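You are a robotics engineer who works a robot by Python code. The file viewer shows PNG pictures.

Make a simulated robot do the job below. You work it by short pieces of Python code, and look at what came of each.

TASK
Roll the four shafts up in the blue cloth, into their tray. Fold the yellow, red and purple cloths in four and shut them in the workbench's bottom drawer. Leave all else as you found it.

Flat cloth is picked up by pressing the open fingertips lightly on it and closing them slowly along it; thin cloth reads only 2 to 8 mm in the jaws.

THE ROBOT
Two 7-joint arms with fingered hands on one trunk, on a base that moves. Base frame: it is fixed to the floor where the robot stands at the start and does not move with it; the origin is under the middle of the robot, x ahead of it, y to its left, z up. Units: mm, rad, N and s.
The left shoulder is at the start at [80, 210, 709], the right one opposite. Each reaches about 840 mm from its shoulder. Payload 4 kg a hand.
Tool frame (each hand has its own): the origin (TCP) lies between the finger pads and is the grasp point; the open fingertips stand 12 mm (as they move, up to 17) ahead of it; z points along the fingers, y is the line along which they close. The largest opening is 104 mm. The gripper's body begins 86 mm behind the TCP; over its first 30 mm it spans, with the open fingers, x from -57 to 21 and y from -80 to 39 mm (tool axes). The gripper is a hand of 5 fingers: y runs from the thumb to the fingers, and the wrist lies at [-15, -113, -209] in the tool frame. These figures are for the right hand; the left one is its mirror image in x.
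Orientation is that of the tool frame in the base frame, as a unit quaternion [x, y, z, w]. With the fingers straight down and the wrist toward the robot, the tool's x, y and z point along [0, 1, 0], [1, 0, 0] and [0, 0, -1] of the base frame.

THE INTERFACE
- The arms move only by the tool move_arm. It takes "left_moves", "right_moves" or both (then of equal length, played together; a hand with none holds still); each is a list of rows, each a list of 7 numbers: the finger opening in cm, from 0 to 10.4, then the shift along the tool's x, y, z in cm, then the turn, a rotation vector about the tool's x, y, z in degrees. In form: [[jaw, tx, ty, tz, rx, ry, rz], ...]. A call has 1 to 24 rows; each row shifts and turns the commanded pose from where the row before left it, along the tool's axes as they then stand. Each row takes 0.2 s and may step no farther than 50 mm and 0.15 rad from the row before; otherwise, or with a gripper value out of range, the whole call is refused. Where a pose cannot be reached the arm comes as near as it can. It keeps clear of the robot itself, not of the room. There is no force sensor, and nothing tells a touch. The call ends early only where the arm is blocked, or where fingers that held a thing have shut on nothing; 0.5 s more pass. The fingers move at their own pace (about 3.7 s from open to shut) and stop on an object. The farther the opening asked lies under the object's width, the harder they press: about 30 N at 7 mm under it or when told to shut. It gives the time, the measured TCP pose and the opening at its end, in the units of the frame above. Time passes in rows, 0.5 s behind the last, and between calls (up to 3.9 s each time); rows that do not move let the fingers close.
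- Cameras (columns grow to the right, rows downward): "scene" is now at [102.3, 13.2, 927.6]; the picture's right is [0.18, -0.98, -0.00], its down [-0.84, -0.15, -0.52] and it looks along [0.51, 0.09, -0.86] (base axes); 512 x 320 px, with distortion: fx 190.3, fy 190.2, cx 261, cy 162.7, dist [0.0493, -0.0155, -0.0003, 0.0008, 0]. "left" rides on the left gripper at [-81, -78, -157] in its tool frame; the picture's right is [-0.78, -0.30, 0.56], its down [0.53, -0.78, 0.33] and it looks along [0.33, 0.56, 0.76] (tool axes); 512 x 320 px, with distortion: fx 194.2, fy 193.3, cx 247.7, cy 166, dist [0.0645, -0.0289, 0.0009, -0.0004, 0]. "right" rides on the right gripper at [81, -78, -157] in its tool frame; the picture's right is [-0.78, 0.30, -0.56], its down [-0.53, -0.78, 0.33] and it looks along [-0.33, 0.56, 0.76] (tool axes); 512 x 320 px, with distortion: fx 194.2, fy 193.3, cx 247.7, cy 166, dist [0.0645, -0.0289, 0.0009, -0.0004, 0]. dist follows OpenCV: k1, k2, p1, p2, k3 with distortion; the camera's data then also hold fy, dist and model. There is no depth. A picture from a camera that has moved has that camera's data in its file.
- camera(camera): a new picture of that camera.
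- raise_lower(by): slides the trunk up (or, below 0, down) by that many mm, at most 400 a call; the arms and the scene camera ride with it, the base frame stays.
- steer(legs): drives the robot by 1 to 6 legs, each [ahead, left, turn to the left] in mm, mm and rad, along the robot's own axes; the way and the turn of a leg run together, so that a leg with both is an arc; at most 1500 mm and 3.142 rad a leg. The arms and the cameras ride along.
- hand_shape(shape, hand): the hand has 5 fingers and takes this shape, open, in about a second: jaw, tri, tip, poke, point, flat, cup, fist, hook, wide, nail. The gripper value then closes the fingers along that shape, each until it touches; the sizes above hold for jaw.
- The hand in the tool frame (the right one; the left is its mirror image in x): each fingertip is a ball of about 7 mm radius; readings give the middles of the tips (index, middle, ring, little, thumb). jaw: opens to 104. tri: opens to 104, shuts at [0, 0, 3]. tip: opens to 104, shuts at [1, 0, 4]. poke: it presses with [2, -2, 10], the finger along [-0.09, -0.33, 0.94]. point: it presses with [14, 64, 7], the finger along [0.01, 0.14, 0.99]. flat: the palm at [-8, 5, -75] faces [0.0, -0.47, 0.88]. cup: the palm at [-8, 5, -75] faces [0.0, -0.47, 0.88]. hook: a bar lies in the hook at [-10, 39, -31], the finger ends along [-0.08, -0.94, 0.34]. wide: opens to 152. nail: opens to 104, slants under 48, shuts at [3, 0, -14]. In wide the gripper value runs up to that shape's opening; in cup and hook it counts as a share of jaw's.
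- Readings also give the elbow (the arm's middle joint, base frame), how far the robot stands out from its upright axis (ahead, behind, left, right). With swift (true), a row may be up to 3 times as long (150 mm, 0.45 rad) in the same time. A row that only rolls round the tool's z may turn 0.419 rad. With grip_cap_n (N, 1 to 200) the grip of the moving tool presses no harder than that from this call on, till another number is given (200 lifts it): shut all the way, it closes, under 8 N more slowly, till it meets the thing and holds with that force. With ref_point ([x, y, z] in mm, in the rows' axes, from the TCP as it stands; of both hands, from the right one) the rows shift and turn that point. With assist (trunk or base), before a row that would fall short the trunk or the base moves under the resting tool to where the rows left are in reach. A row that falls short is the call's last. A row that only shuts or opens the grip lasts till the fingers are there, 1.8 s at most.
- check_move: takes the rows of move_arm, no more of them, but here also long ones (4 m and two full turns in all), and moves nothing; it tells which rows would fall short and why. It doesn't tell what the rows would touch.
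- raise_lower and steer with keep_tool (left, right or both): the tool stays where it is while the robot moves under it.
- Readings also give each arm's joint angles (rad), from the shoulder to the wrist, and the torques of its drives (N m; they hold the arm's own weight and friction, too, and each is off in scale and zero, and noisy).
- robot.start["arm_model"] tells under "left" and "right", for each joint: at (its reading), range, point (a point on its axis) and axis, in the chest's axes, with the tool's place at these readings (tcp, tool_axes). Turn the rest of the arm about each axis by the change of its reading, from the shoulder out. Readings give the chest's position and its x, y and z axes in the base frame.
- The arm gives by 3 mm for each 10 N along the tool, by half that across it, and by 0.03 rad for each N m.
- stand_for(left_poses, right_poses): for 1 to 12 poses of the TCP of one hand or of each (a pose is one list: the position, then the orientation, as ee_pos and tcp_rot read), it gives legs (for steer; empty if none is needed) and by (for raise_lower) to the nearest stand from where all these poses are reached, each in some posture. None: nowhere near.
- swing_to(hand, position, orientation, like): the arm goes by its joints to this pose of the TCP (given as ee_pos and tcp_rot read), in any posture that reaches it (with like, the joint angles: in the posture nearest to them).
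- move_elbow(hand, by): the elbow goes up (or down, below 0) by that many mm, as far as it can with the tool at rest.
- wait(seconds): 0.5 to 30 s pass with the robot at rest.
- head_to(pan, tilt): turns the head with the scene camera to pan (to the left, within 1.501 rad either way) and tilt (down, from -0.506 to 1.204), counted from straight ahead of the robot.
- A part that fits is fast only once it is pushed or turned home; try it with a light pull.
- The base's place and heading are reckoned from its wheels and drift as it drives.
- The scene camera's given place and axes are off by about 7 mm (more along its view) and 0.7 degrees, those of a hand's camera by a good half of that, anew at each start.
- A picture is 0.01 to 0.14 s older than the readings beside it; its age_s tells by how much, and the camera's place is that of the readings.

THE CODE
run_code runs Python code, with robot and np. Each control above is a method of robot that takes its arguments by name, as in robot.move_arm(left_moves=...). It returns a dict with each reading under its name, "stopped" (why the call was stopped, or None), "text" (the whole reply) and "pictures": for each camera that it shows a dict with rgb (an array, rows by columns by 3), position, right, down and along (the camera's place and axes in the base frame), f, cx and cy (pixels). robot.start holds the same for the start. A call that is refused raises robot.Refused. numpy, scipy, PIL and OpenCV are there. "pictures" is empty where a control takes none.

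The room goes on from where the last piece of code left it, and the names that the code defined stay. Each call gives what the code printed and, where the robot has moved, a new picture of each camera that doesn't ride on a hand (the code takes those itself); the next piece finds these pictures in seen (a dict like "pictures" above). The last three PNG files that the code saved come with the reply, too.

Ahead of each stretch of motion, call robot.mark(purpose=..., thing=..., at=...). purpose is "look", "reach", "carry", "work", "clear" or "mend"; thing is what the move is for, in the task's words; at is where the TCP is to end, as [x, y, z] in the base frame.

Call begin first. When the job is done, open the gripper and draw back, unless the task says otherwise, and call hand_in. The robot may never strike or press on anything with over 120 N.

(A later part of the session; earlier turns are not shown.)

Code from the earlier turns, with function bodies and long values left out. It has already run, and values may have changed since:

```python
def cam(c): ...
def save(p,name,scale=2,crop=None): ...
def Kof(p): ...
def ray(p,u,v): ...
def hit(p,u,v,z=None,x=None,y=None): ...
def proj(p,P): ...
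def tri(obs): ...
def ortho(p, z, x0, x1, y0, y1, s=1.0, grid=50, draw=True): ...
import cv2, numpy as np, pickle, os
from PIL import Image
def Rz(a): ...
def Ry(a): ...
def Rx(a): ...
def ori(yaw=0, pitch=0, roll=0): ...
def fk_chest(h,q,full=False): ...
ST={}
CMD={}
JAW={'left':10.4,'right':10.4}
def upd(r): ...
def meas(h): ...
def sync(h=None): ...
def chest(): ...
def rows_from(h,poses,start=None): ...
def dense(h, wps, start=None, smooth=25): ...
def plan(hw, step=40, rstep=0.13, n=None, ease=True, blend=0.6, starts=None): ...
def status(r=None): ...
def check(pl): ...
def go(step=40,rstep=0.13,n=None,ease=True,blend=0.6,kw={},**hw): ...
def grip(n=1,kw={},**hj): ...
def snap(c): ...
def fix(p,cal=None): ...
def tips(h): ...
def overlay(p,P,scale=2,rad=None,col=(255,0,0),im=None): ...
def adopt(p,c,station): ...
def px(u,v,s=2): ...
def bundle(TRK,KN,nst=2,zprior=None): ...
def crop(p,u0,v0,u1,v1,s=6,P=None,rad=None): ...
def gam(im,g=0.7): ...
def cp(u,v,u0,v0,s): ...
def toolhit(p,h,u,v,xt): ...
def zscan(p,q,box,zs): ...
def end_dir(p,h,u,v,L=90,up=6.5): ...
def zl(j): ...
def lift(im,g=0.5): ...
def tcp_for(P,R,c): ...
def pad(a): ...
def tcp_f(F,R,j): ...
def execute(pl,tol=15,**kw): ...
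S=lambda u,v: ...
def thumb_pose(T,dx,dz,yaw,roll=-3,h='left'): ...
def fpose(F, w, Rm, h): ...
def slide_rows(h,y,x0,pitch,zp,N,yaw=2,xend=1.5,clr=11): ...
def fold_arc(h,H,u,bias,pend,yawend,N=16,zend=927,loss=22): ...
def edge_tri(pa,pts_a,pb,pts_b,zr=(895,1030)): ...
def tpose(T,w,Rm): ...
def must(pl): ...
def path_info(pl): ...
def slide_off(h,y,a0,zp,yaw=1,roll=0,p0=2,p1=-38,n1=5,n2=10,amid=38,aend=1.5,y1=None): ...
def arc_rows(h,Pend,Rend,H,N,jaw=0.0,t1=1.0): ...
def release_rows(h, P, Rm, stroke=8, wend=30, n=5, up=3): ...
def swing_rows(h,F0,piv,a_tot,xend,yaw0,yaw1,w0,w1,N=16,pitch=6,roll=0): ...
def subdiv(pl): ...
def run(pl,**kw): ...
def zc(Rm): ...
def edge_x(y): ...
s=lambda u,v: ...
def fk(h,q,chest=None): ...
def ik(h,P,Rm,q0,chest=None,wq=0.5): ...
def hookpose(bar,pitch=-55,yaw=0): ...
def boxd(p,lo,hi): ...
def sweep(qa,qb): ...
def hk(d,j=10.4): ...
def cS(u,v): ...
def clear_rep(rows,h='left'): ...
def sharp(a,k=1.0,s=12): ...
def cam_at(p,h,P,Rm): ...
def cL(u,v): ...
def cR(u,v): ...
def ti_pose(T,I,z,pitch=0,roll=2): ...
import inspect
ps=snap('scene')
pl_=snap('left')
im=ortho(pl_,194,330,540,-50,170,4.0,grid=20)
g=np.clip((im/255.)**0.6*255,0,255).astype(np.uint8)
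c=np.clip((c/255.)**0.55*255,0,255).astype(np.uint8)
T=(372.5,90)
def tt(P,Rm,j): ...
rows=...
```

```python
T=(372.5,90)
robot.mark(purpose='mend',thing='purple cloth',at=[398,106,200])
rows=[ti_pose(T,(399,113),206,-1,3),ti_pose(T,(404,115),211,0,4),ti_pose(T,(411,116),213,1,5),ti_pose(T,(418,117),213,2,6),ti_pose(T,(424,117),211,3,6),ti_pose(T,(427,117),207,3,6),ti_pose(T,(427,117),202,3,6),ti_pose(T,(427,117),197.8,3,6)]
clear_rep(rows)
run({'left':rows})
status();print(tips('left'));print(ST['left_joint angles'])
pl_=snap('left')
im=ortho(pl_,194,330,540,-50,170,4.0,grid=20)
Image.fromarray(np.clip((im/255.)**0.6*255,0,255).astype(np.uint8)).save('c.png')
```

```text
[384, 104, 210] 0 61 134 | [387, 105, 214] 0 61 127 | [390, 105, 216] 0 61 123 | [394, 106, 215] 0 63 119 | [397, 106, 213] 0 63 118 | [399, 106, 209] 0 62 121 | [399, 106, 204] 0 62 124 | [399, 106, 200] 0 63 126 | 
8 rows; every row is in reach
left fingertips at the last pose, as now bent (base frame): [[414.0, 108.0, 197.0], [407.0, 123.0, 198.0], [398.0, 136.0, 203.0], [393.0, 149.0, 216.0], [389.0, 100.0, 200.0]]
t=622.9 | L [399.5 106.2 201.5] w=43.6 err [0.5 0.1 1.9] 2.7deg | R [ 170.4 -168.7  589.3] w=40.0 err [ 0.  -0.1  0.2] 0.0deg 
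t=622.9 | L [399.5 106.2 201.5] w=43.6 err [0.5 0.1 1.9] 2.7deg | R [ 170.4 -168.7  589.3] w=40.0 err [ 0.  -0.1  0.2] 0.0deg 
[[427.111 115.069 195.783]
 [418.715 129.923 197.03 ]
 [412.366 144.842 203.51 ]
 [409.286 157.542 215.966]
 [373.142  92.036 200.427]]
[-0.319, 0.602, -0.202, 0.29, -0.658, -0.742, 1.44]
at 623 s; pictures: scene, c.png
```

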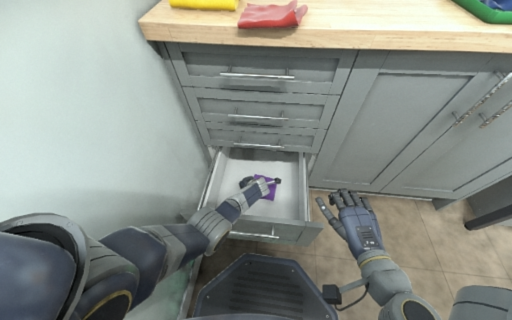

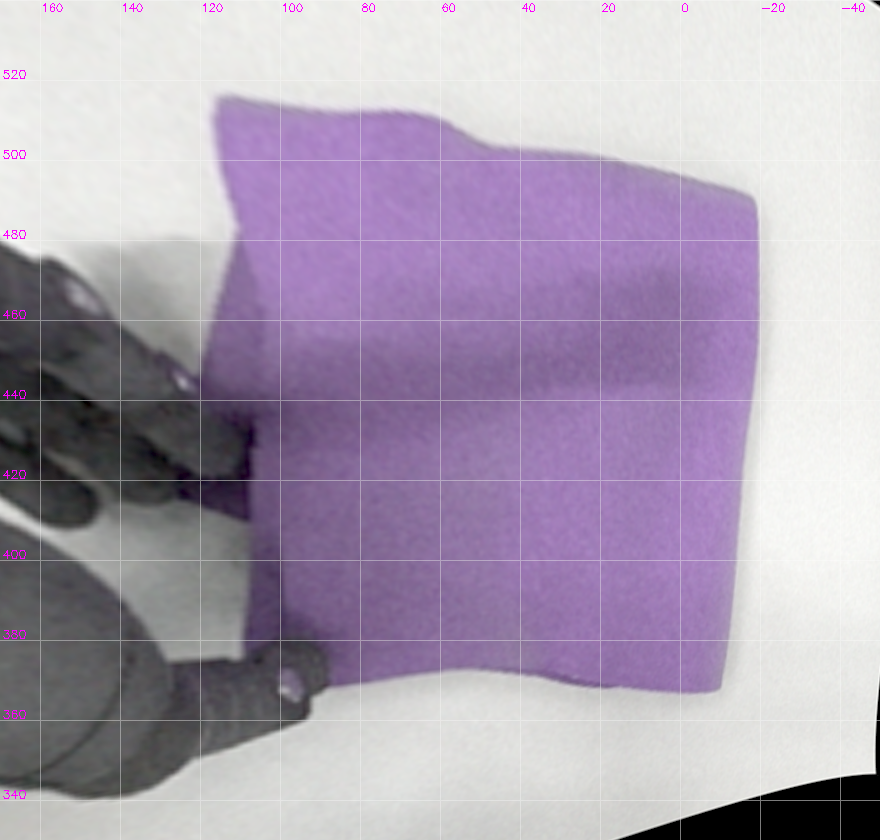

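```python
from scipy.spatial.transform import Rotation as Rot
Rm=Rot.from_quat(ST['left_tcp_rot']).as_matrix()
Rc=CMD['left'][1]
print('rot err base',np.degrees(Rot.from_matrix(Rm@Rc.T).as_rotvec()),'tool',np.degrees(Rot.from_matrix(Rc.T@Rm).as_rotvec()))
print(ST['left_joint torques'],ST['left_joint angles'],ST['chest position'],ST['left_elbow'],ST['left_fingertips'])
q=np.array(ST['left_joint angles']);pts=fk('left',q)[2];print(np.round(pts))
c=crop(pl_,140,100,320,280,6);c=np.clip((c/255.)**0.5*255,0,255).astype(np.uint8)
Image.fromarray(c).save('b.png')
```

```text
rot err base [-0.348  0.278 -2.618] tool [ 0.144 -0.01   2.652]
[-0.67, 13.62, -0.15, 7.13, -0.79, -0.15, 0.16] [-0.319, 0.602, -0.202, 0.29, -0.658, -0.742, 1.44] [-137.4, -17.8, 850.1] [89.0, 148.0, 592.0] [[-6.2, 28.7, 3.4], [10.9, 28.6, 3.9], [27.6, 30.0, -1.0], [41.4, 32.8, -12.3], [0.3, -29.8, 2.9]]
[[-58. 192. 920.]
 [-58. 192. 850.]
 [-10. 176. 776.]
 [ 89. 148. 592.]
 [168. 112. 547.]
 [314.  51. 418.]
 [345.  75. 360.]]
at 623 s; pictures: b.png
```

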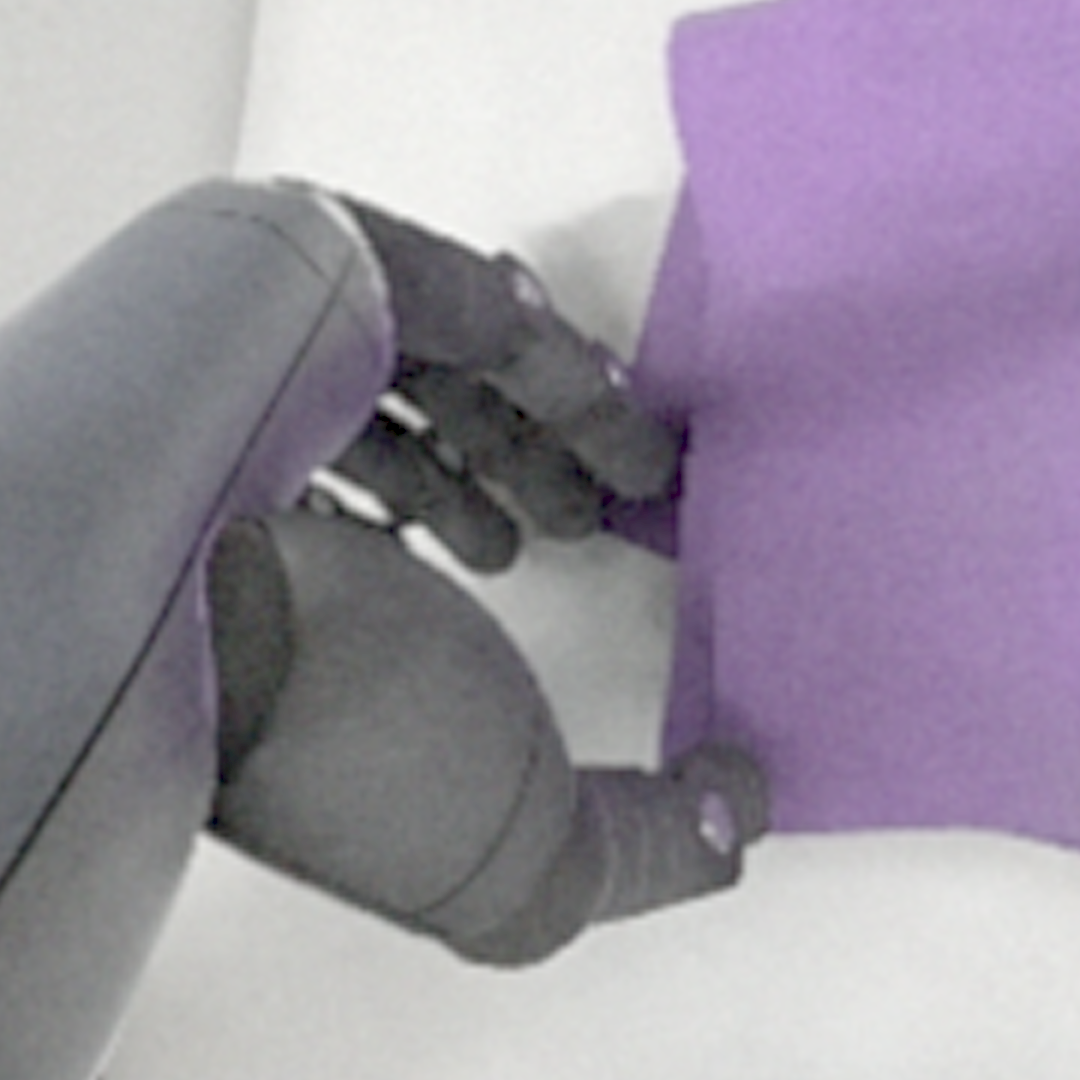

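```python
p0=np.array(ST['left_ee_pos']);t0=np.array(ST['left_joint torques'])
run({'left':[ti_pose(T,(427,117),194.8,3,6)]})
print(np.array(ST['left_ee_pos'])-p0,np.array(ST['left_joint torques'])-t0,ST['chest position']);print(tips('left'),ST['left_fingertips'])
```

```text
1 rows; every row is in reach
left fingertips at the last pose, as now bent (base frame): [[427.0, 116.0, 192.0], [419.0, 130.0, 194.0], [412.0, 145.0, 199.0], [408.0, 158.0, 212.0], [373.0, 92.0, 197.0]]
t=623.6 | L [400.3 106.  200.6] w=43.6 err [ 1.3 -0.1  4. ] 2.4deg | R [ 170.1 -168.7  589.4] w=40.0 err [-0.3 -0.1  0.3] 0.2deg 
[ 0.8 -0.2 -0.9] [-0.53 -1.76 -0.04 -2.66  0.5   0.24 -0.06] [-138.0, -17.8, 850.2]
[[428.005 115.8   194.633]
 [419.447 129.816 196.337]
 [412.994 144.687 202.825]
 [409.779 157.333 215.304]
 [374.008  91.732 199.305]] [[-5.6, 29.2, 3.9], [10.9, 28.6, 3.9], [27.6, 30.0, -1.0], [41.4, 32.8, -12.3], [0.3, -29.8, 2.9]]
at 624 s; pictures: scene
```

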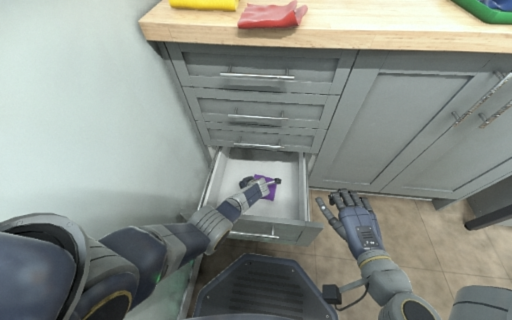

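```python
robot.mark(purpose='mend',thing='purple cloth',at=[384,103,195])
rows=[ti_pose(T,(427,117),192.5,1,6),ti_pose(T,(427,117),190.5,-0.5,6)]
for k in range(1,8):
    t=k/7;rows.append(ti_pose(T,(427-29*t,117-4*t),190.5,-0.5,6))
clear_rep(rows)
run({'left':rows})
status();print(tips('left'));print(ST['left_joint angles'],ST['left_joint torques'])
pl_=snap('left')
im=ortho(pl_,189,330,540,-50,170,4.0,grid=20)
Image.fromarray(np.clip((im/255.)**0.6*255,0,255).astype(np.uint8)).save('c.png')
```

```text
[399, 106, 195] 0 59 133 | [399, 106, 194] 0 55 138 | [397, 106, 194] 0 56 139 | [395, 105, 194] 0 58 140 | [392, 105, 194] 1 60 140 | [390, 105, 194] 2 61 140 | [388, 104, 194] 5 62 140 | [386, 104, 194] 7 63 139 | [384, 104, 194] 11 65 138 | 
9 rows; left hand would fall short: row 9 (row 9: joint 4 at its end (1 is at the shoulder); short by 2.0 mm and 0.087 rad; the last pose is in reach with the trunk moved by -100.0 mm; with assist the robot looks for a place from which the rows are in reach)
left fingertips at the last pose, as now bent (base frame): [[406.0, 124.0, 191.0], [394.0, 134.0, 193.0], [382.0, 145.0, 199.0], [373.0, 155.0, 212.0], [364.0, 82.0, 193.0]]
Traceback (most recent call last):
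  File "code259", line 6, in <module>
    run({'left':rows})
    ~~~^^^^^^^^^^^^^^^
  File "code132", line 13, in run
    pl=subdiv(pl);must(pl)
                  ~~~~^^^^
  File "code111", line 4, in must
    if not r['text'].startswith('every row is in reach'): raise RuntimeError('not in reach')
                                                          ^^^^^^^^^^^^^^^^^^^^^^^^^^^^^^^^^^
RuntimeError: not in reach
at 624 s; pictures: scene
```

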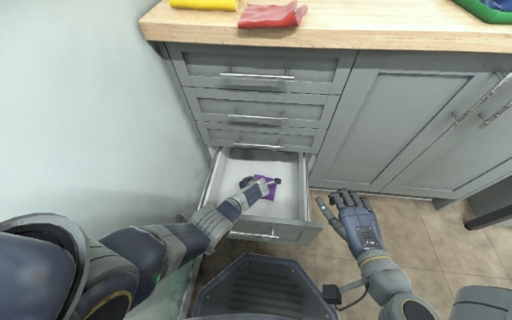

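```python
rows=[ti_pose(T,(427,117),192.5,1,6),ti_pose(T,(427,117),190.5,-0.5,6)]
for k in range(1,8):
    t=k/7;rows.append(ti_pose(T,(427-29*t,117-11*t*t),190.5,-0.5,6))
clear_rep(rows)
run({'left':rows})
status();print(tips('left'));print(ST['left_joint angles'],ST['left_joint torques'])
pl_=snap('left')
im=ortho(pl_,189,330,540,-50,170,4.0,grid=20)
Image.fromarray(np.clip((im/255.)**0.6*255,0,255).astype(np.uint8)).save('c.png')
```

```text
[399, 106, 195] 0 59 133 | [399, 106, 194] 0 55 138 | [397, 106, 194] 0 57 139 | [395, 106, 194] 0 59 139 | [392, 105, 194] 0 60 140 | [390, 104, 194] 1 60 141 | [388, 103, 194] 2 60 142 | [386, 102, 194] 3 59 143 | [384, 100, 194] 3 59 144 | 
9 rows; every row is in reach
left fingertips at the last pose, as now bent (base frame): [[409.0, 117.0, 191.0], [398.0, 129.0, 193.0], [388.0, 142.0, 199.0], [381.0, 153.0, 212.0], [361.0, 82.0, 192.0]]
t=625.8 | L [386.  100.9 198.5] w=11.9 err [2.2 0.6 4.5] 2.3deg | R [ 170.1 -168.8  589.4] w=40.0 err [-0.3 -0.2  0.3] 0.2deg 
t=625.8 | L [386.  100.9 198.5] w=11.9 err [2.2 0.6 4.5] 2.3deg | R [ 170.1 -168.8  589.4] w=40.0 err [-0.3 -0.2  0.3] 0.2deg 
[[398.792 104.71  195.113]
 [386.339 116.002 196.917]
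 [376.306 127.849 200.429]
 [367.091 139.682 215.148]
 [383.195  96.97  198.447]]
[-0.428, 0.686, -0.223, 0.103, -0.726, -0.838, 1.808] [-0.69, 10.91, 0.44, 3.78, 0.03, -0.09, -0.04]
at 626 s; pictures: scene, c.png
```

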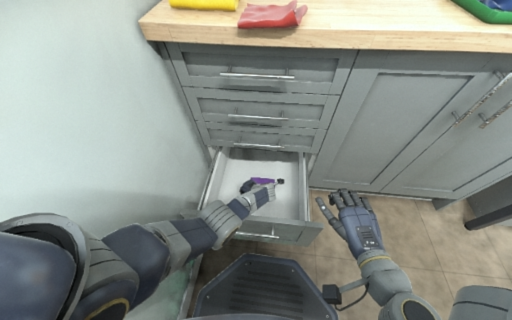

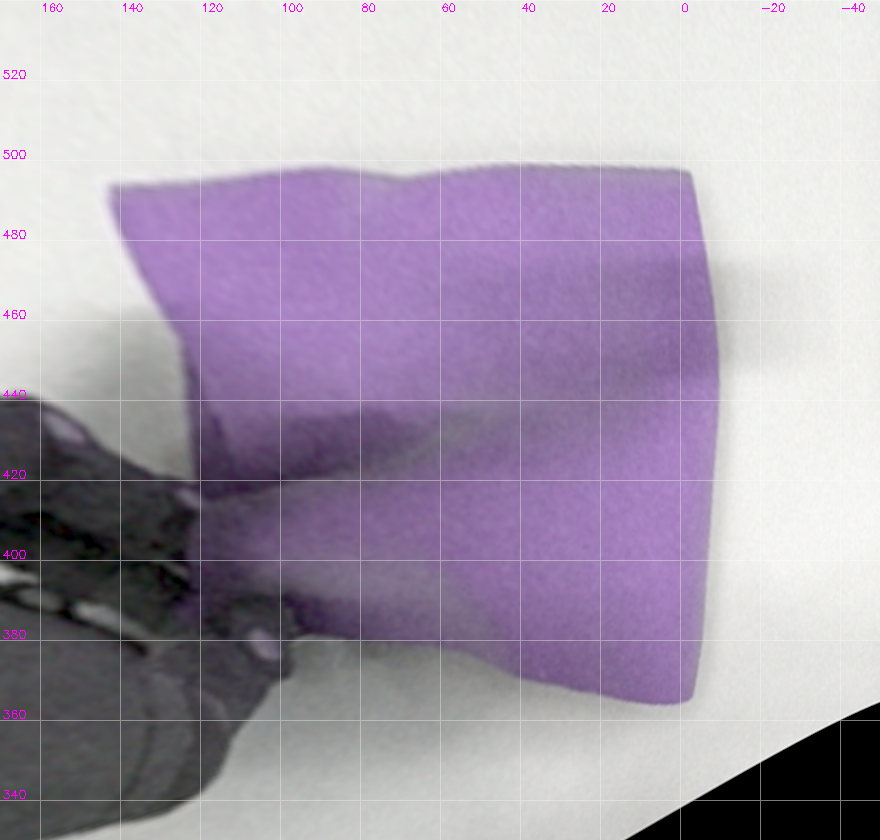

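```python
robot.mark(purpose='clear',thing='purple cloth',at=[385,130,290])
rows=[ti_pose(T,(398,106),196,-0.5,6),ti_pose(T,(398,106),200,-0.5,6),ti_pose((373,93),(401,111),203,0,6),ti_pose((373,98),(405,119),206,1,5),ti_pose((373,105),(409,128),212,2,4),ti_pose((373,110),(413,134),228,3,3),ti_pose((373,114),(416,138),255,4,2),ti_pose((373,116),(418,140),285,5,0)]
clear_rep(rows)
run({'left':rows})
status();print(tips('left'))
pl_=snap('left')
im=ortho(pl_,189,330,540,-50,170,4.0,grid=20)
Image.fromarray(np.clip((im/255.)**0.6*255,0,255).astype(np.uint8)).save('c.png');save(pl_,'b.png',2.2)
```

```text
[384, 100, 200] 0 62 140 | [384, 100, 204] 0 60 137 | [386, 104, 206] 0 60 133 | [388, 111, 209] 0 58 129 | [390, 119, 215] 0 56 124 | [392, 125, 230] 0 59 113 | [393, 129, 257] 0 71 98 | [394, 131, 286] 0 87 84 | 
8 rows; every row is in reach
left fingertips at the last pose, as now bent (base frame): [[409.0, 133.0, 284.0], [399.0, 147.0, 284.0], [390.0, 160.0, 286.0], [383.0, 175.0, 298.0], [393.0, 129.0, 288.0]]
t=628.6 | L [395.9 131.3 287.4] w=35.3 err [1.5 0.4 1.3] 2.6deg | R [ 170.3 -168.6  589.4] w=40.0 err [-0.1  0.   0.3] 0.0deg 
t=628.6 | L [395.9 131.3 287.4] w=35.3 err [1.5 0.4 1.3] 2.6deg | R [ 170.3 -168.6  589.4] w=40.0 err [-0.1  0.   0.3] 0.0deg 
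[[418.516 138.978 281.188]
 [410.279 153.41  280.627]
 [402.066 167.735 284.992]
 [396.232 182.256 296.89 ]
 [374.993 117.964 287.529]]
at 629 s; pictures: scene, c.png, b.png
```

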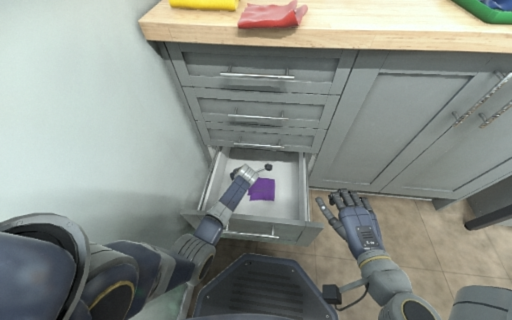

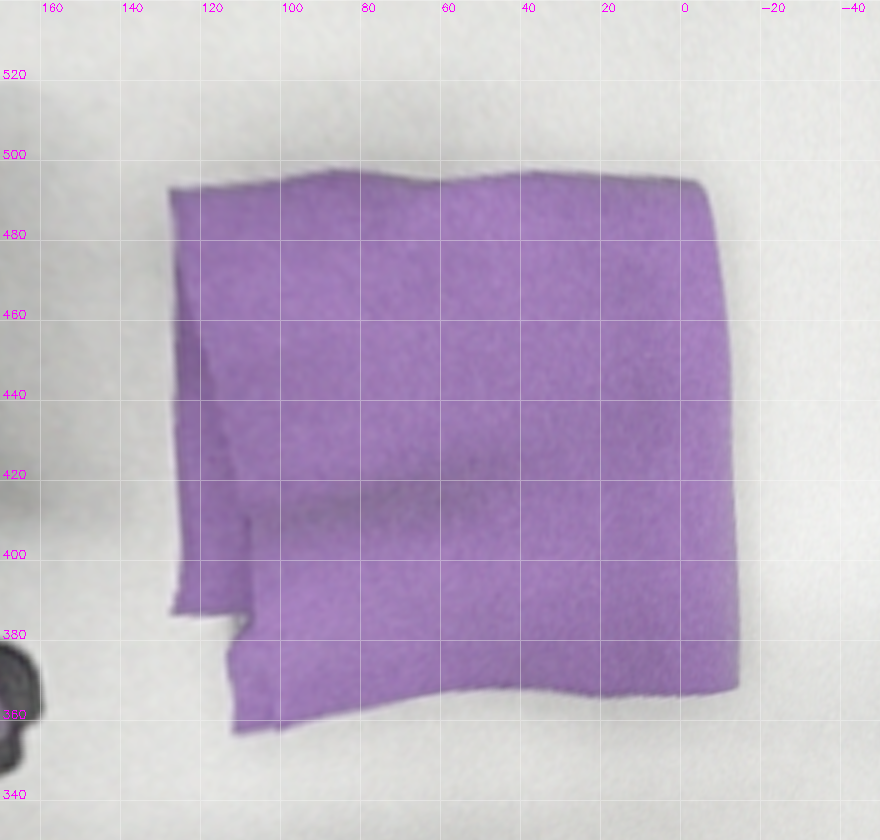

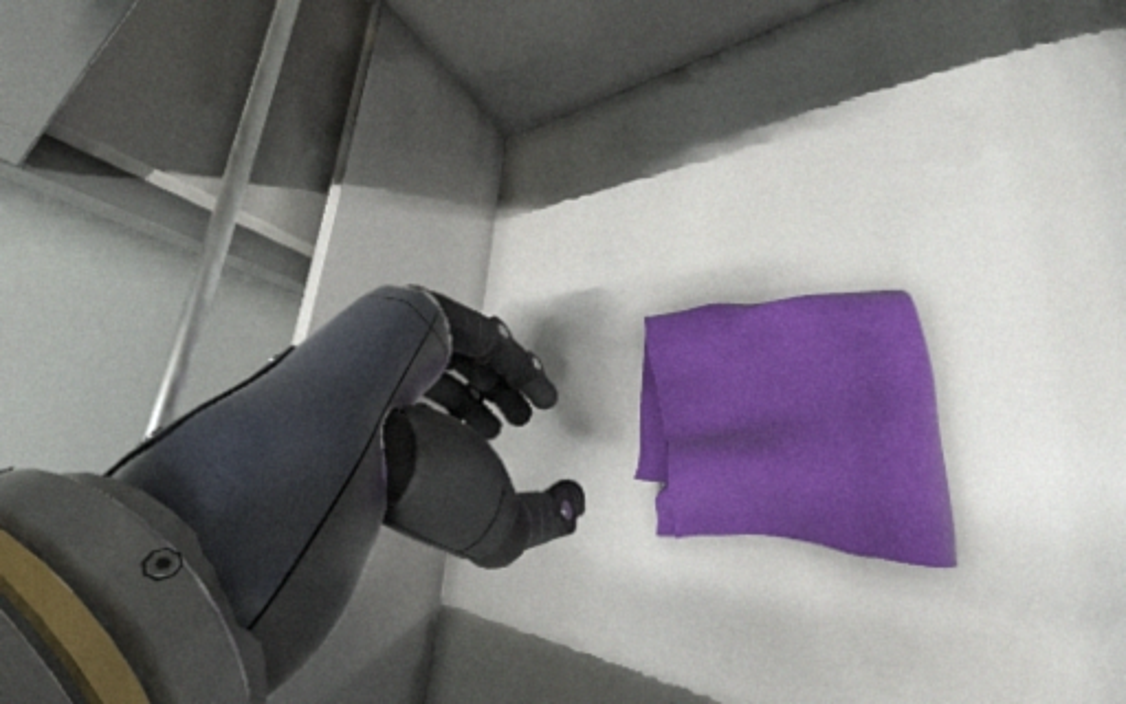

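```python
sync()
print(CMD['left'][0],CMD['right'][0])
upd(robot.hand_shape(shape='jaw',hand='right'));sync()
print(ST['right_gripper_width'],JAW,ST['right_ee_pos'])
pl=plan({'left':[(np.array([385,160,400.]),ori(20,5),4.4),(np.array([385,205,520.]),ori(3,3),4.4)],
         'right':[(np.array([250,-110,570.]),ori(8,-37),7.5),(np.array([350,-30,520.]),ori(4,-38),5.0)]})
print(len(pl['left']))
clear_rep(pl['left']);clear_rep(pl['right'],'right')
r=check(pl);print(r['text'][:300] if isinstance(r,dict) else r)
```

```text
[395.9 131.3 287.4] [ 170.3 -168.6  589.4]
97.6 {'left': np.float64(3.4845829048402392), 'right': 10.4} [170.3, -168.6, 589.3]
8
[394, 136, 305] 0 97 74 | [391, 145, 340] 0 117 60 | [387, 154, 375] 0 138 43 | [385, 164, 409] 0 156 26 | [385, 175, 441] 0 170 18 | [385, 187, 472] 0 181 16 | [385, 199, 504] 0 187 28 | [385, 205, 520] 0 188 42 | 
[183, -159, 586] 0 327 281 | [207, -141, 580] 0 307 256 | [232, -123, 574] 0 287 233 | [258, -104, 566] 0 265 207 | [284, -83, 553] 0 240 178 | [310, -62, 540] 0 216 149 | [337, -41, 527] 0 193 120 | [350, -30, 520] 0 182 106 | 
8 rows; every row is in reach
left fingertips at the last pose, as now bent (base frame): [[408.0, 201.0, 515.0], [408.0, 218.0, 515.0], [407.0, 235.0, 519.0], [409.0, 250.0, 531.0], [358.0, 204.0, 518.0]]
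right fingertips at the last pose, as now bent (base frame): [[397.0, -21.0, 554.0], [400.0, -38.0, 554.0], [399.0, -55.0, 557.0], [386.0, -71.0, 571.0], [307.0, -28.0, 483.0]]
every row is in reach
left fingertips at the last pose, as now bent (base frame): [[408.0, 201.0, 515.0], [408.0, 218.0, 515.0], [407.0, 235.0, 519.0], [409.0, 250.0, 531.0], [358.0, 204.0, 518.0]]
right fingertips at the last pose, as now bent (base frame): [[397.0, -21.0, 554.0], [400.0, -38.0, 55
at 630 s; pictures: scene
```

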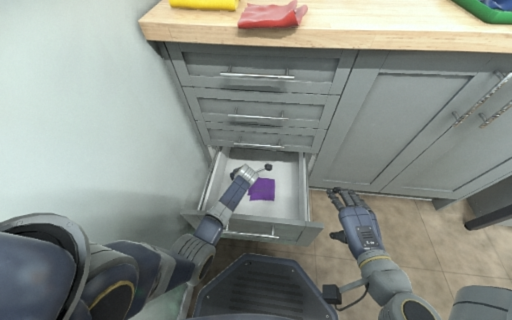

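```python
robot.mark(purpose='reach',thing='yellow cloth and red cloth',at=[368,200,998])
pl=plan({'left':[(np.array([370,160,400.]),ori(20,4),4.4),(np.array([368,200,520.]),ori(0,3),4.4)],
         'right':[(np.array([250,-110,570.]),ori(8,-37),7.5),(np.array([350,-30,520.]),ori(4,-38),5.0)]})
clear_rep(pl['left'])
run(pl);status();print(ST['left_elbow'],ST['right_elbow'],ST['stands out'],ST['left_joint angles'],ST['right_joint angles'])
```

```text
[392, 136, 305] 0 96 77 | [384, 145, 339] 0 116 66 | [376, 153, 374] 0 137 54 | [370, 163, 408] 0 158 40 | [369, 173, 440] 0 174 33 | [369, 184, 472] 0 186 32 | [368, 195, 504] 0 193 40 | [368, 200, 520] 0 194 51 | 
8 rows; every row is in reach
left fingertips at the last pose, as now bent (base frame): [[390.0, 195.0, 515.0], [391.0, 212.0, 515.0], [392.0, 229.0, 519.0], [394.0, 244.0, 531.0], [342.0, 200.0, 518.0]]
right fingertips at the last pose, as now bent (base frame): [[397.0, -21.0, 554.0], [400.0, -38.0, 554.0], [399.0, -55.0, 558.0], [385.0, -71.0, 571.0], [307.0, -29.0, 483.0]]
t=631.8 | L [366.9 200.6 519.4] w=43.9 err [-1.1  0.6 -0.6] 0.4deg | R [350.5 -29.5 520.7] w=49.7 err [0.5 0.5 0.7] 0.3deg 
t=631.8 | L [366.9 200.6 519.4] w=43.9 err [-1.1  0.6 -0.6] 0.4deg | R [350.5 -29.5 520.7] w=49.7 err [0.5 0.5 0.7] 0.3deg 
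[18.0, 201.0, 559.0] [-83.0, -259.0, 552.0] [570.0, 270.0, 280.0, 310.0] [0.094, 0.326, -0.024, 1.799, 0.051, -1.527, -0.058] [-1.082, -0.07, 0.34, 1.784, -1.007, -0.78, 1.066]
at 632 s; pictures: scene
```

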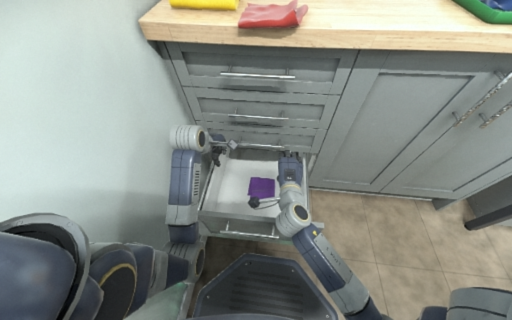

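```python
upd(robot.raise_lower(by=400));upd(robot.raise_lower(by=78));sync();status();print(ST['chest position'],ST['robot x, y, heading'])
ps=snap('scene');pl_=snap('left');pr=snap('right')
save(ps,'a.png',2.2);save(pl_,'b.png',2.2);save(pr,'c.png',2.2)
```

```text
t=638.6 | L [368.  200.3 997.1] w=43.9 err [0. 0. 0.] 0.0deg | R [351.4 -29.4 997.5] w=49.7 err [0. 0. 0.] 0.0deg 
[-136.2, -16.7, 1327.8] [-136.9, -20.6, 0.002]
at 639 s; pictures: scene, a.png, b.png, c.png
```

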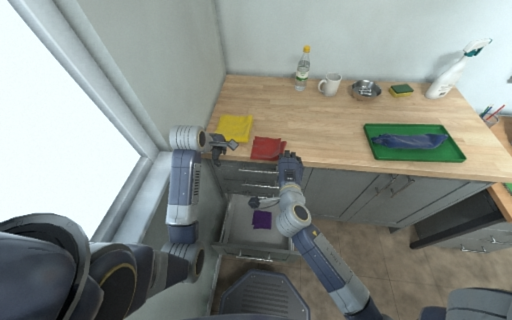

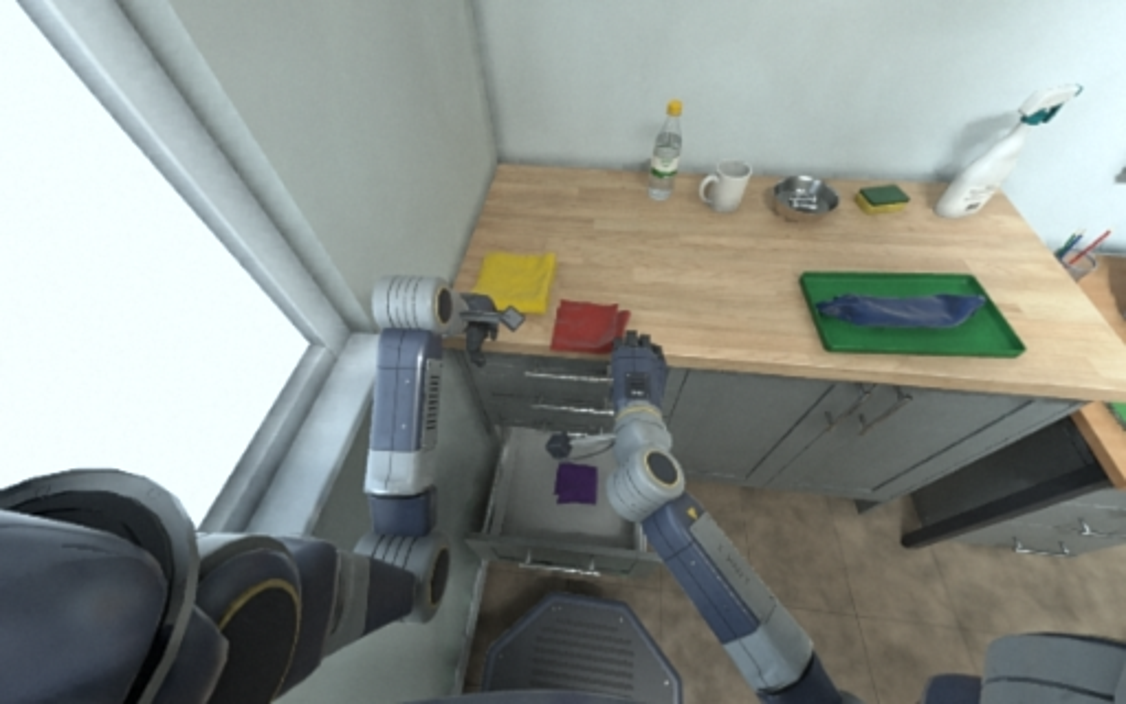

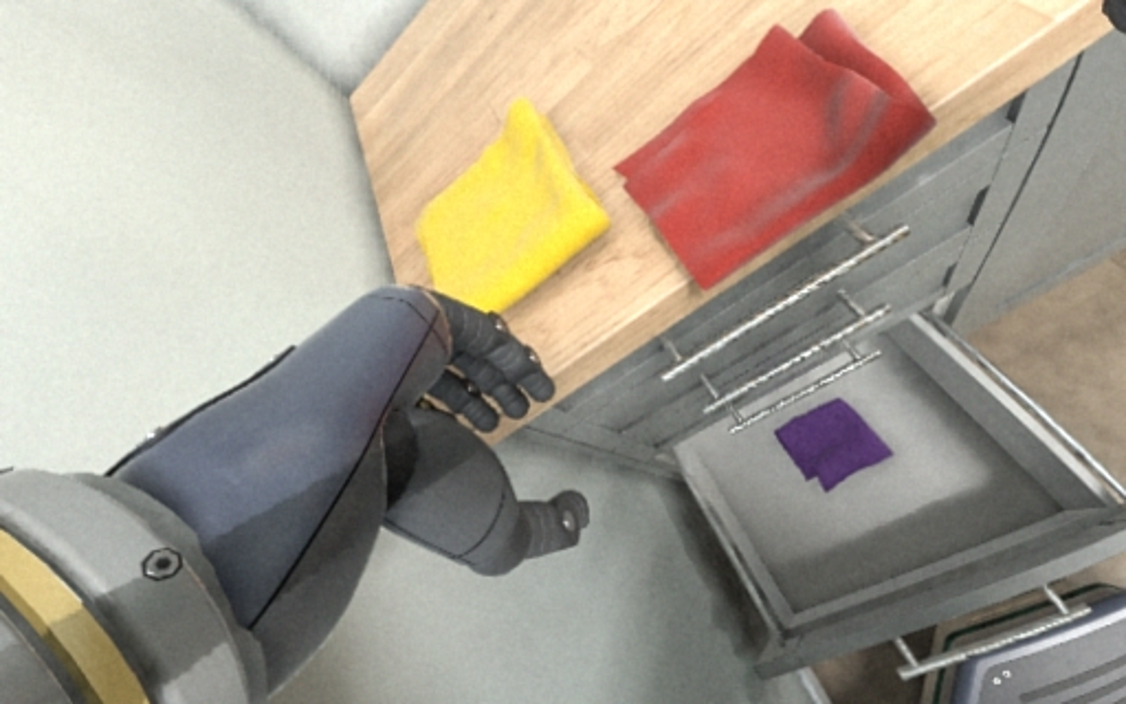

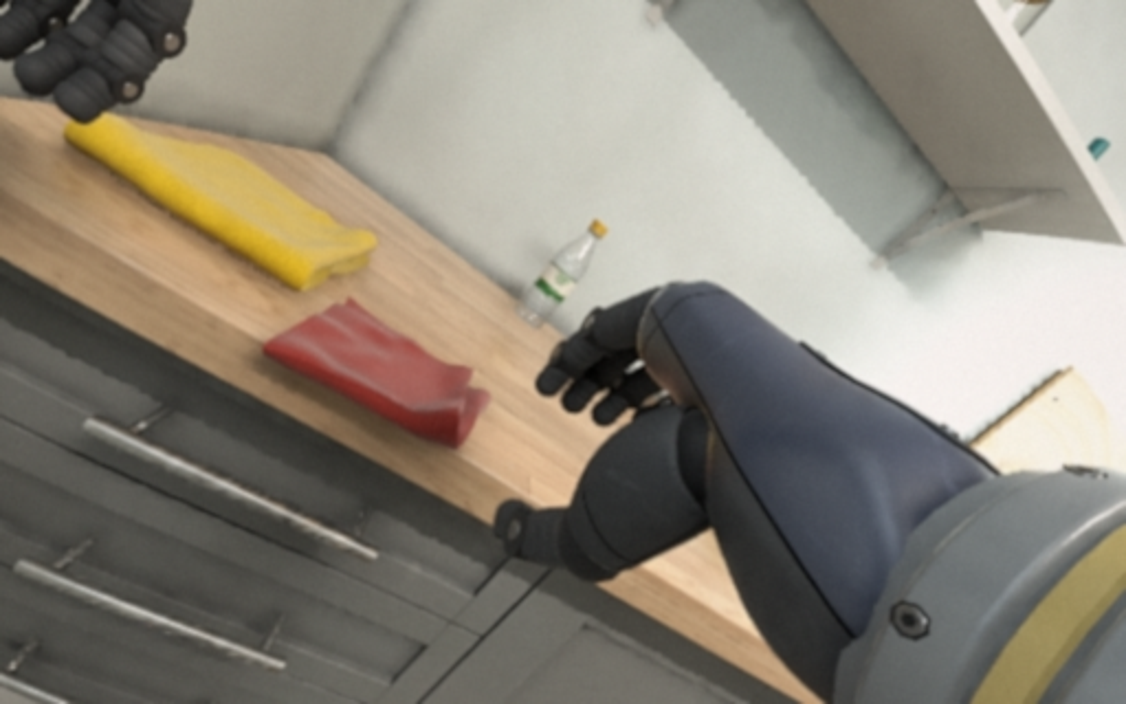

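```python
Image.fromarray(ortho(pl_,911,400,720,-80,350,2.5,grid=20)).save('a.png')
Image.fromarray(ortho(pr,911,400,720,-80,350,2.5,grid=20)).save('b.png')
Image.fromarray(ortho(ps,911,400,720,-80,350,2.5,grid=20)).save('c.png')
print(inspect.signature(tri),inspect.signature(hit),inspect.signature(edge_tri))
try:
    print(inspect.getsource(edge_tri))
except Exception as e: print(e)
```

```text
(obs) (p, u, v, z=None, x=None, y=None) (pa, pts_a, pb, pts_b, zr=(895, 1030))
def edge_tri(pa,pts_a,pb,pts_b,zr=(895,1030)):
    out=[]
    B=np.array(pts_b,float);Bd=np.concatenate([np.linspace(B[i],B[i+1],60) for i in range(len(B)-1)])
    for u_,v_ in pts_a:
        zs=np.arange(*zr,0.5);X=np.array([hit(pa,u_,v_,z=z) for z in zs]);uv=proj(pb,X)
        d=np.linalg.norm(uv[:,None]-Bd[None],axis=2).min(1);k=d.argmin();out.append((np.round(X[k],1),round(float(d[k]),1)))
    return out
at 639 s; pictures: a.png, b.png, c.png
```

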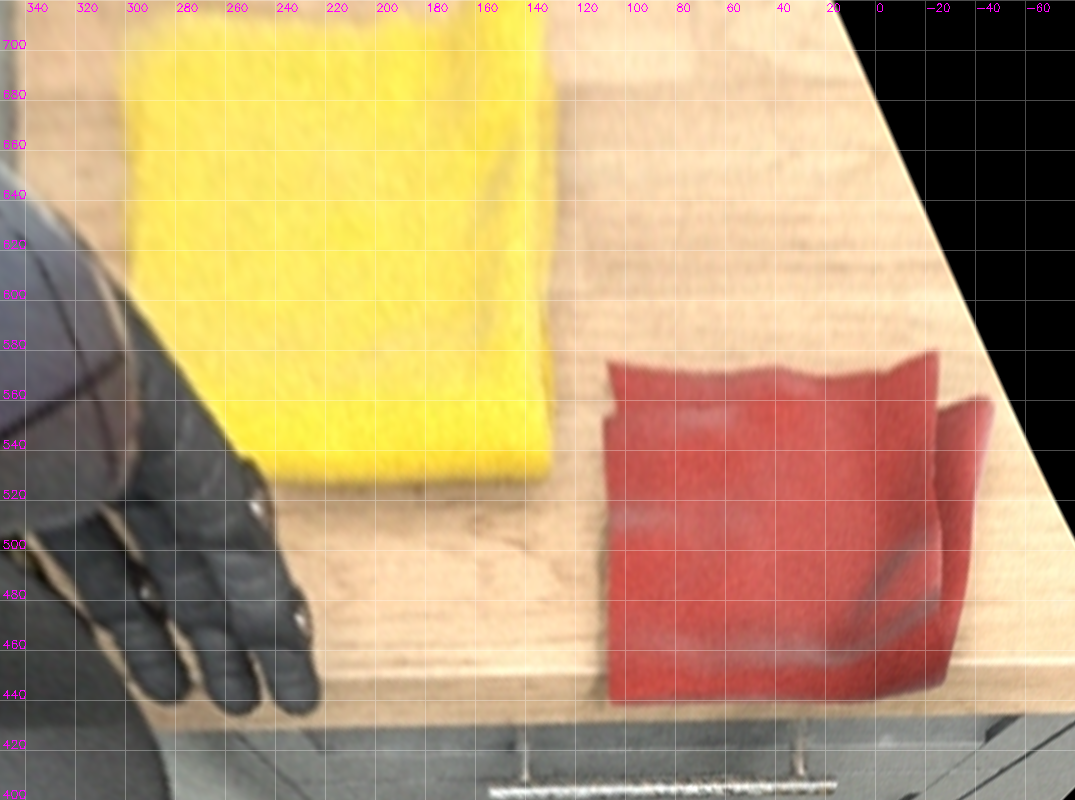

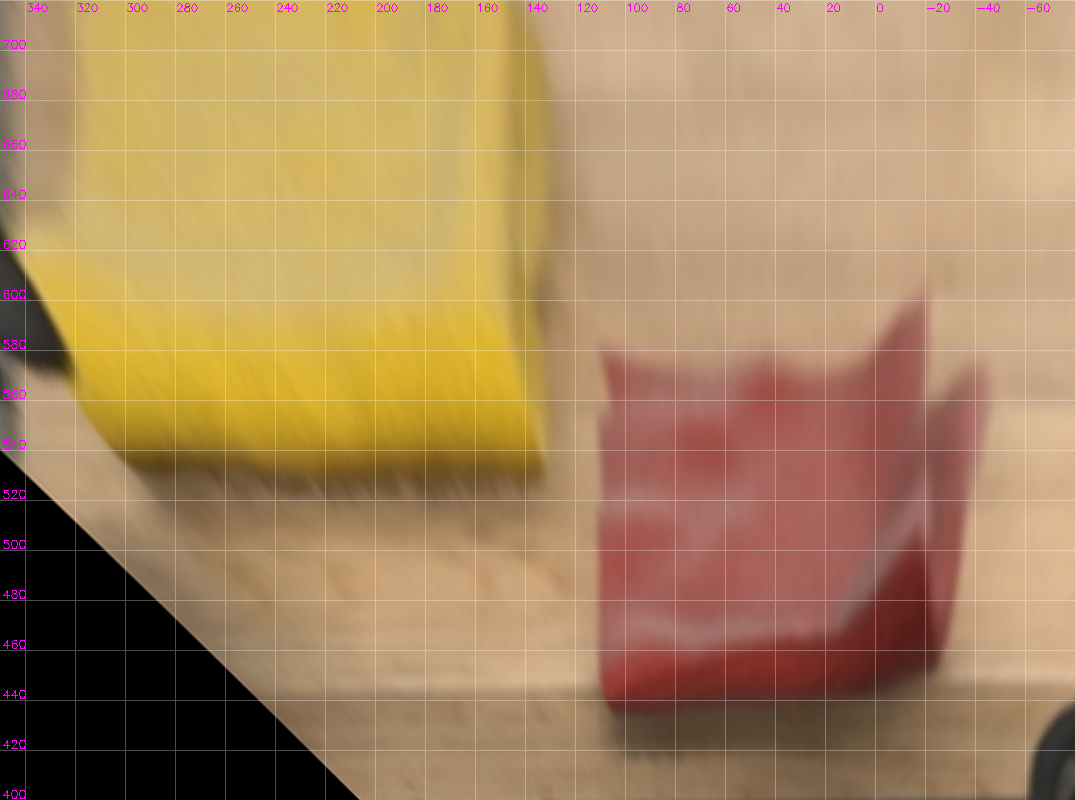

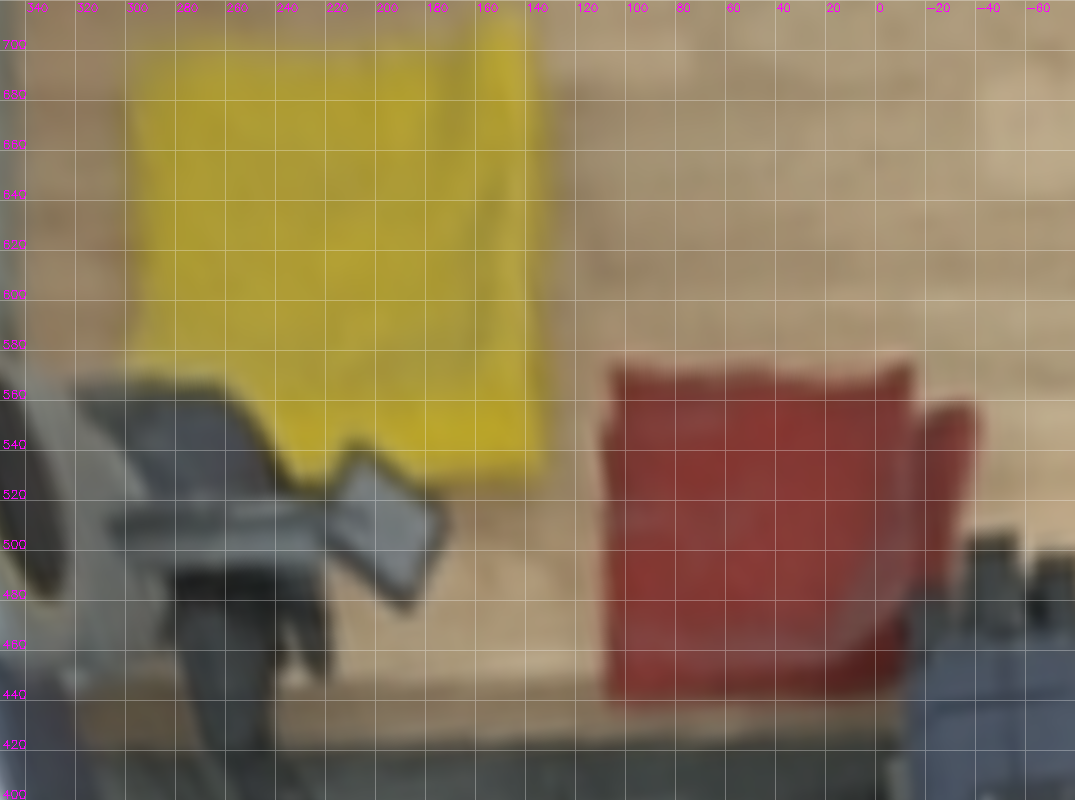

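```python
robot.mark(purpose='reach',thing='red cloth and yellow cloth',at=[443,38,922])
Rr=ori(1,-38);exr=edge_x(38);Rl=ori(1,3);exl=edge_x(215)
a=plan({'left':[fpose([470,210,985],44,Rl,'left'),fpose([549,215,958],44,Rl,'left')],
        'right':[fpose([430,20,1000],48,Rr,'right'),fpose([exr+9,38,958],42,Rr,'right')]},n=6)
L=a['left']+[fpose([549,215,z],44,Rl,'left') for z in (943,931,922)]
R=a['right']+[fpose([exr+9,38,z],w,Rr,'right') for z,w in ((943,38),(931,33),(922,28))]
for k in range(1,10):
    t=min(k/7,1);t=t*t*(3-2*t)*0.5+0.5*t
    L.append(fpose([549+(exl+41-549)*t,215,922],44,Rl,'left'))
R+=[fpose([exr+9,38,920.5],w,Rr,'right') for w in (22.5,17)]+slide_off('right',38,9,920.5,p0=-38,p1=-38,n1=0,n2=4,amid=9)
print(len(L),len(R));print([(np.round(p).tolist(),round(j,2)) for p,_,j in R[6:]])
run({'left':L,'right':R});status();print(tips('left'));print(tips('right'))
pl_=snap('left');pr=snap('right');save(pl_,'b.png',2.2);save(pr,'c.png',2.2)
```

```text
18 18
[([438.0, 38.0, 930.0], 3.8), ([440.0, 38.0, 919.0], 3.3), ([442.0, 38.0, 912.0], 2.8), ([444.0, 38.0, 912.0], 2.25), ([446.0, 38.0, 914.0], 1.7), ([446.0, 38.0, 915.0], np.float64(1.24)), ([446.0, 38.0, 917.0], 0.0), ([446.0, 38.0, 918.0], 0.0), ([445.0, 38.0, 919.0], 0.0), ([445.0, 38.0, 920.0], 0.0), ([444.0, 38.0, 922.0], 0.0), ([444.0, 38.0, 925.0], 0.0)]
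18 rows; every row is in reach
left fingertips at the last pose, as now bent (base frame): [[487.0, 210.0, 923.0], [487.0, 227.0, 923.0], [487.0, 244.0, 927.0], [489.0, 258.0, 939.0], [429.0, 216.0, 927.0]]
right fingertips at the last pose, as now bent (base frame): [[471.0, 43.0, 943.0], [471.0, 26.0, 943.0], [469.0, 10.0, 947.0], [464.0, -6.0, 958.0], [419.0, 36.0, 904.0]]
t=642.6 | L [461.7 215.8 933. ] w=43.9 err [2.3 1.3 5.5] 1.2deg | R [442.9  37.4 926.3] w=0.0 err [-1.3 -0.4  1.5] 0.3deg 
t=642.6 | L [461.7 215.8 933. ] w=43.9 err [2.3 1.3 5.5] 1.2deg | R [442.9  37.4 926.3] w=0.0 err [-1.3 -0.4  1.5] 0.3deg 
[[490.983 210.098 928.322]
 [490.038 227.084 928.119]
 [491.137 243.491 931.949]
 [492.234 258.959 944.381]
 [430.988 216.405 930.601]]
[[449.067  43.493 925.064]
 [450.396  26.812 925.096]
 [443.813   9.006 925.545]
 [436.976  -4.238 937.748]
 [437.136  37.057 917.112]]
at 643 s; pictures: scene, b.png, c.png
```

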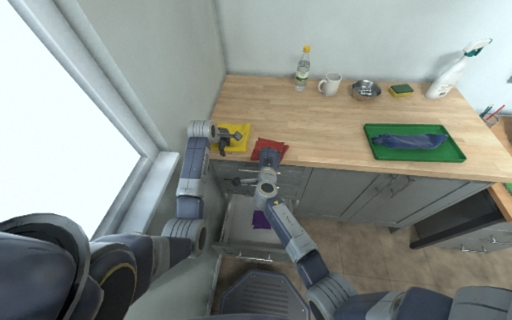

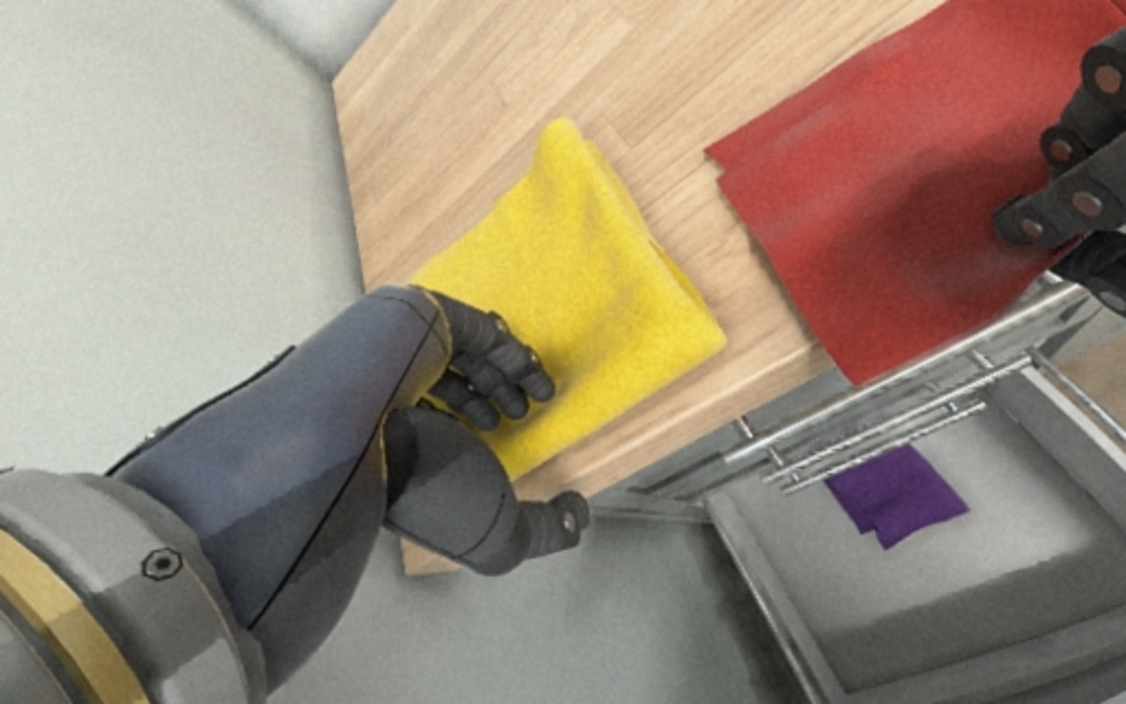

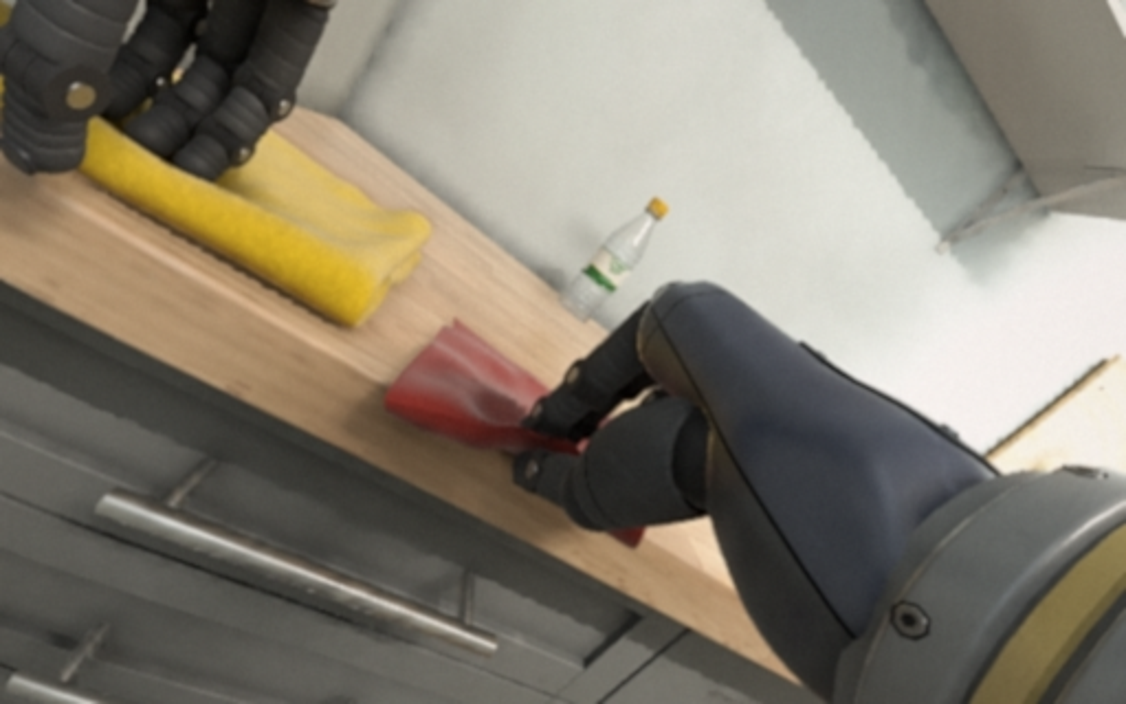

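```python
robot.mark(purpose='carry',thing='red cloth (right) and yellow cloth (left)',at=[360,-40,1020])
L=slide_off('left',215,41,924,yaw=1,p0=3,p1=-38,n1=8,n2=10)
print([(np.round(p).tolist(),round(j,2)) for p,_,j in L])
a=plan({'right':[(np.array([440,25,965.]),ori(1,-33),0),(np.array([420,-10,1015.]),ori(1,-22),0),(np.array([360,-40,1025.]),ori(1,-14),0)]},n=12)
R=a['right']+[a['right'][-1]]*(len(L)-12)
run({'left':L,'right':R});status();print(tips('left'));print(ST['left_elbow'],ST['right_elbow'],ST['right_joint angles'])
pl_=snap('left');pr=snap('right');save(pl_,'b.png',2.2);save(pr,'c.png',2.2)
```

```text
[([459.0, 214.0, 927.0], np.float64(4.29)), ([459.0, 214.0, 924.0], np.float64(4.27)), ([458.0, 214.0, 922.0], np.float64(4.3)), ([458.0, 214.0, 919.0], np.float64(4.38)), ([458.0, 214.0, 916.0], np.float64(4.5)), ([457.0, 214.0, 913.0], np.float64(4.69)), ([457.0, 214.0, 910.0], np.float64(4.96)), ([456.0, 214.0, 906.0], np.float64(5.3)), ([455.0, 215.0, 908.0], np.float64(4.78)), ([453.0, 215.0, 910.0], np.float64(4.26)), ([452.0, 215.0, 911.0], np.float64(3.74)), ([450.0, 215.0, 913.0], np.float64(3.22)), ([448.0, 215.0, 914.0], np.float64(2.7)), ([447.0, 215.0, 916.0], np.float64(2.18)), ([445.0, 215.0, 918.0], np.float64(1.66)), ([444.0, 215.0, 919.0], 0.0), ([442.0, 215.0, 921.0], 0.0), ([440.0, 215.0, 922.0], 0.0), ([440.0, 215.0, 924.0], 0.0), ([439.0, 215.0, 926.0], 0.0), ([439.0, 215.0, 928.0], 0.0)]
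21 rows; every row is in reach
left fingertips at the last pose, as now bent (base frame): [[464.0, 210.0, 944.0], [463.0, 227.0, 944.0], [461.0, 243.0, 948.0], [454.0, 258.0, 958.0], [416.0, 216.0, 908.0]]
right fingertips at the last pose, as now bent (base frame): [[364.0, -35.0, 1023.0], [365.0, -52.0, 1023.0], [359.0, -69.0, 1027.0], [358.0, -83.0, 1040.0], [350.0, -41.0, 1020.0]]
t=647.7 | L [439.3 216.2 929.5] w=0.4 err [-0.1  1.4  1.2] 0.3deg | R [ 358.6  -40.9 1026.8] w=0.0 err [-1.4 -0.9  1.8] 0.2deg 
t=647.7 | L [439.3 216.2 929.5] w=0.4 err [-0.1  1.4  1.2] 0.3deg | R [ 358.6  -40.9 1026.8] w=0.0 err [-1.4 -0.9  1.8] 0.2deg 
[[448.97  212.918 931.021]
 [448.055 227.2   931.466]
 [440.828 244.542 929.834]
 [433.208 257.759 941.01 ]
 [433.127 216.77  920.001]]
[-79.0, 190.0, 1028.0] [-29.0, -166.0, 1035.0] [-0.988, 0.286, 0.473, 1.847, -0.504, -1.274, 0.396]
at 648 s; pictures: scene, b.png, c.png
```

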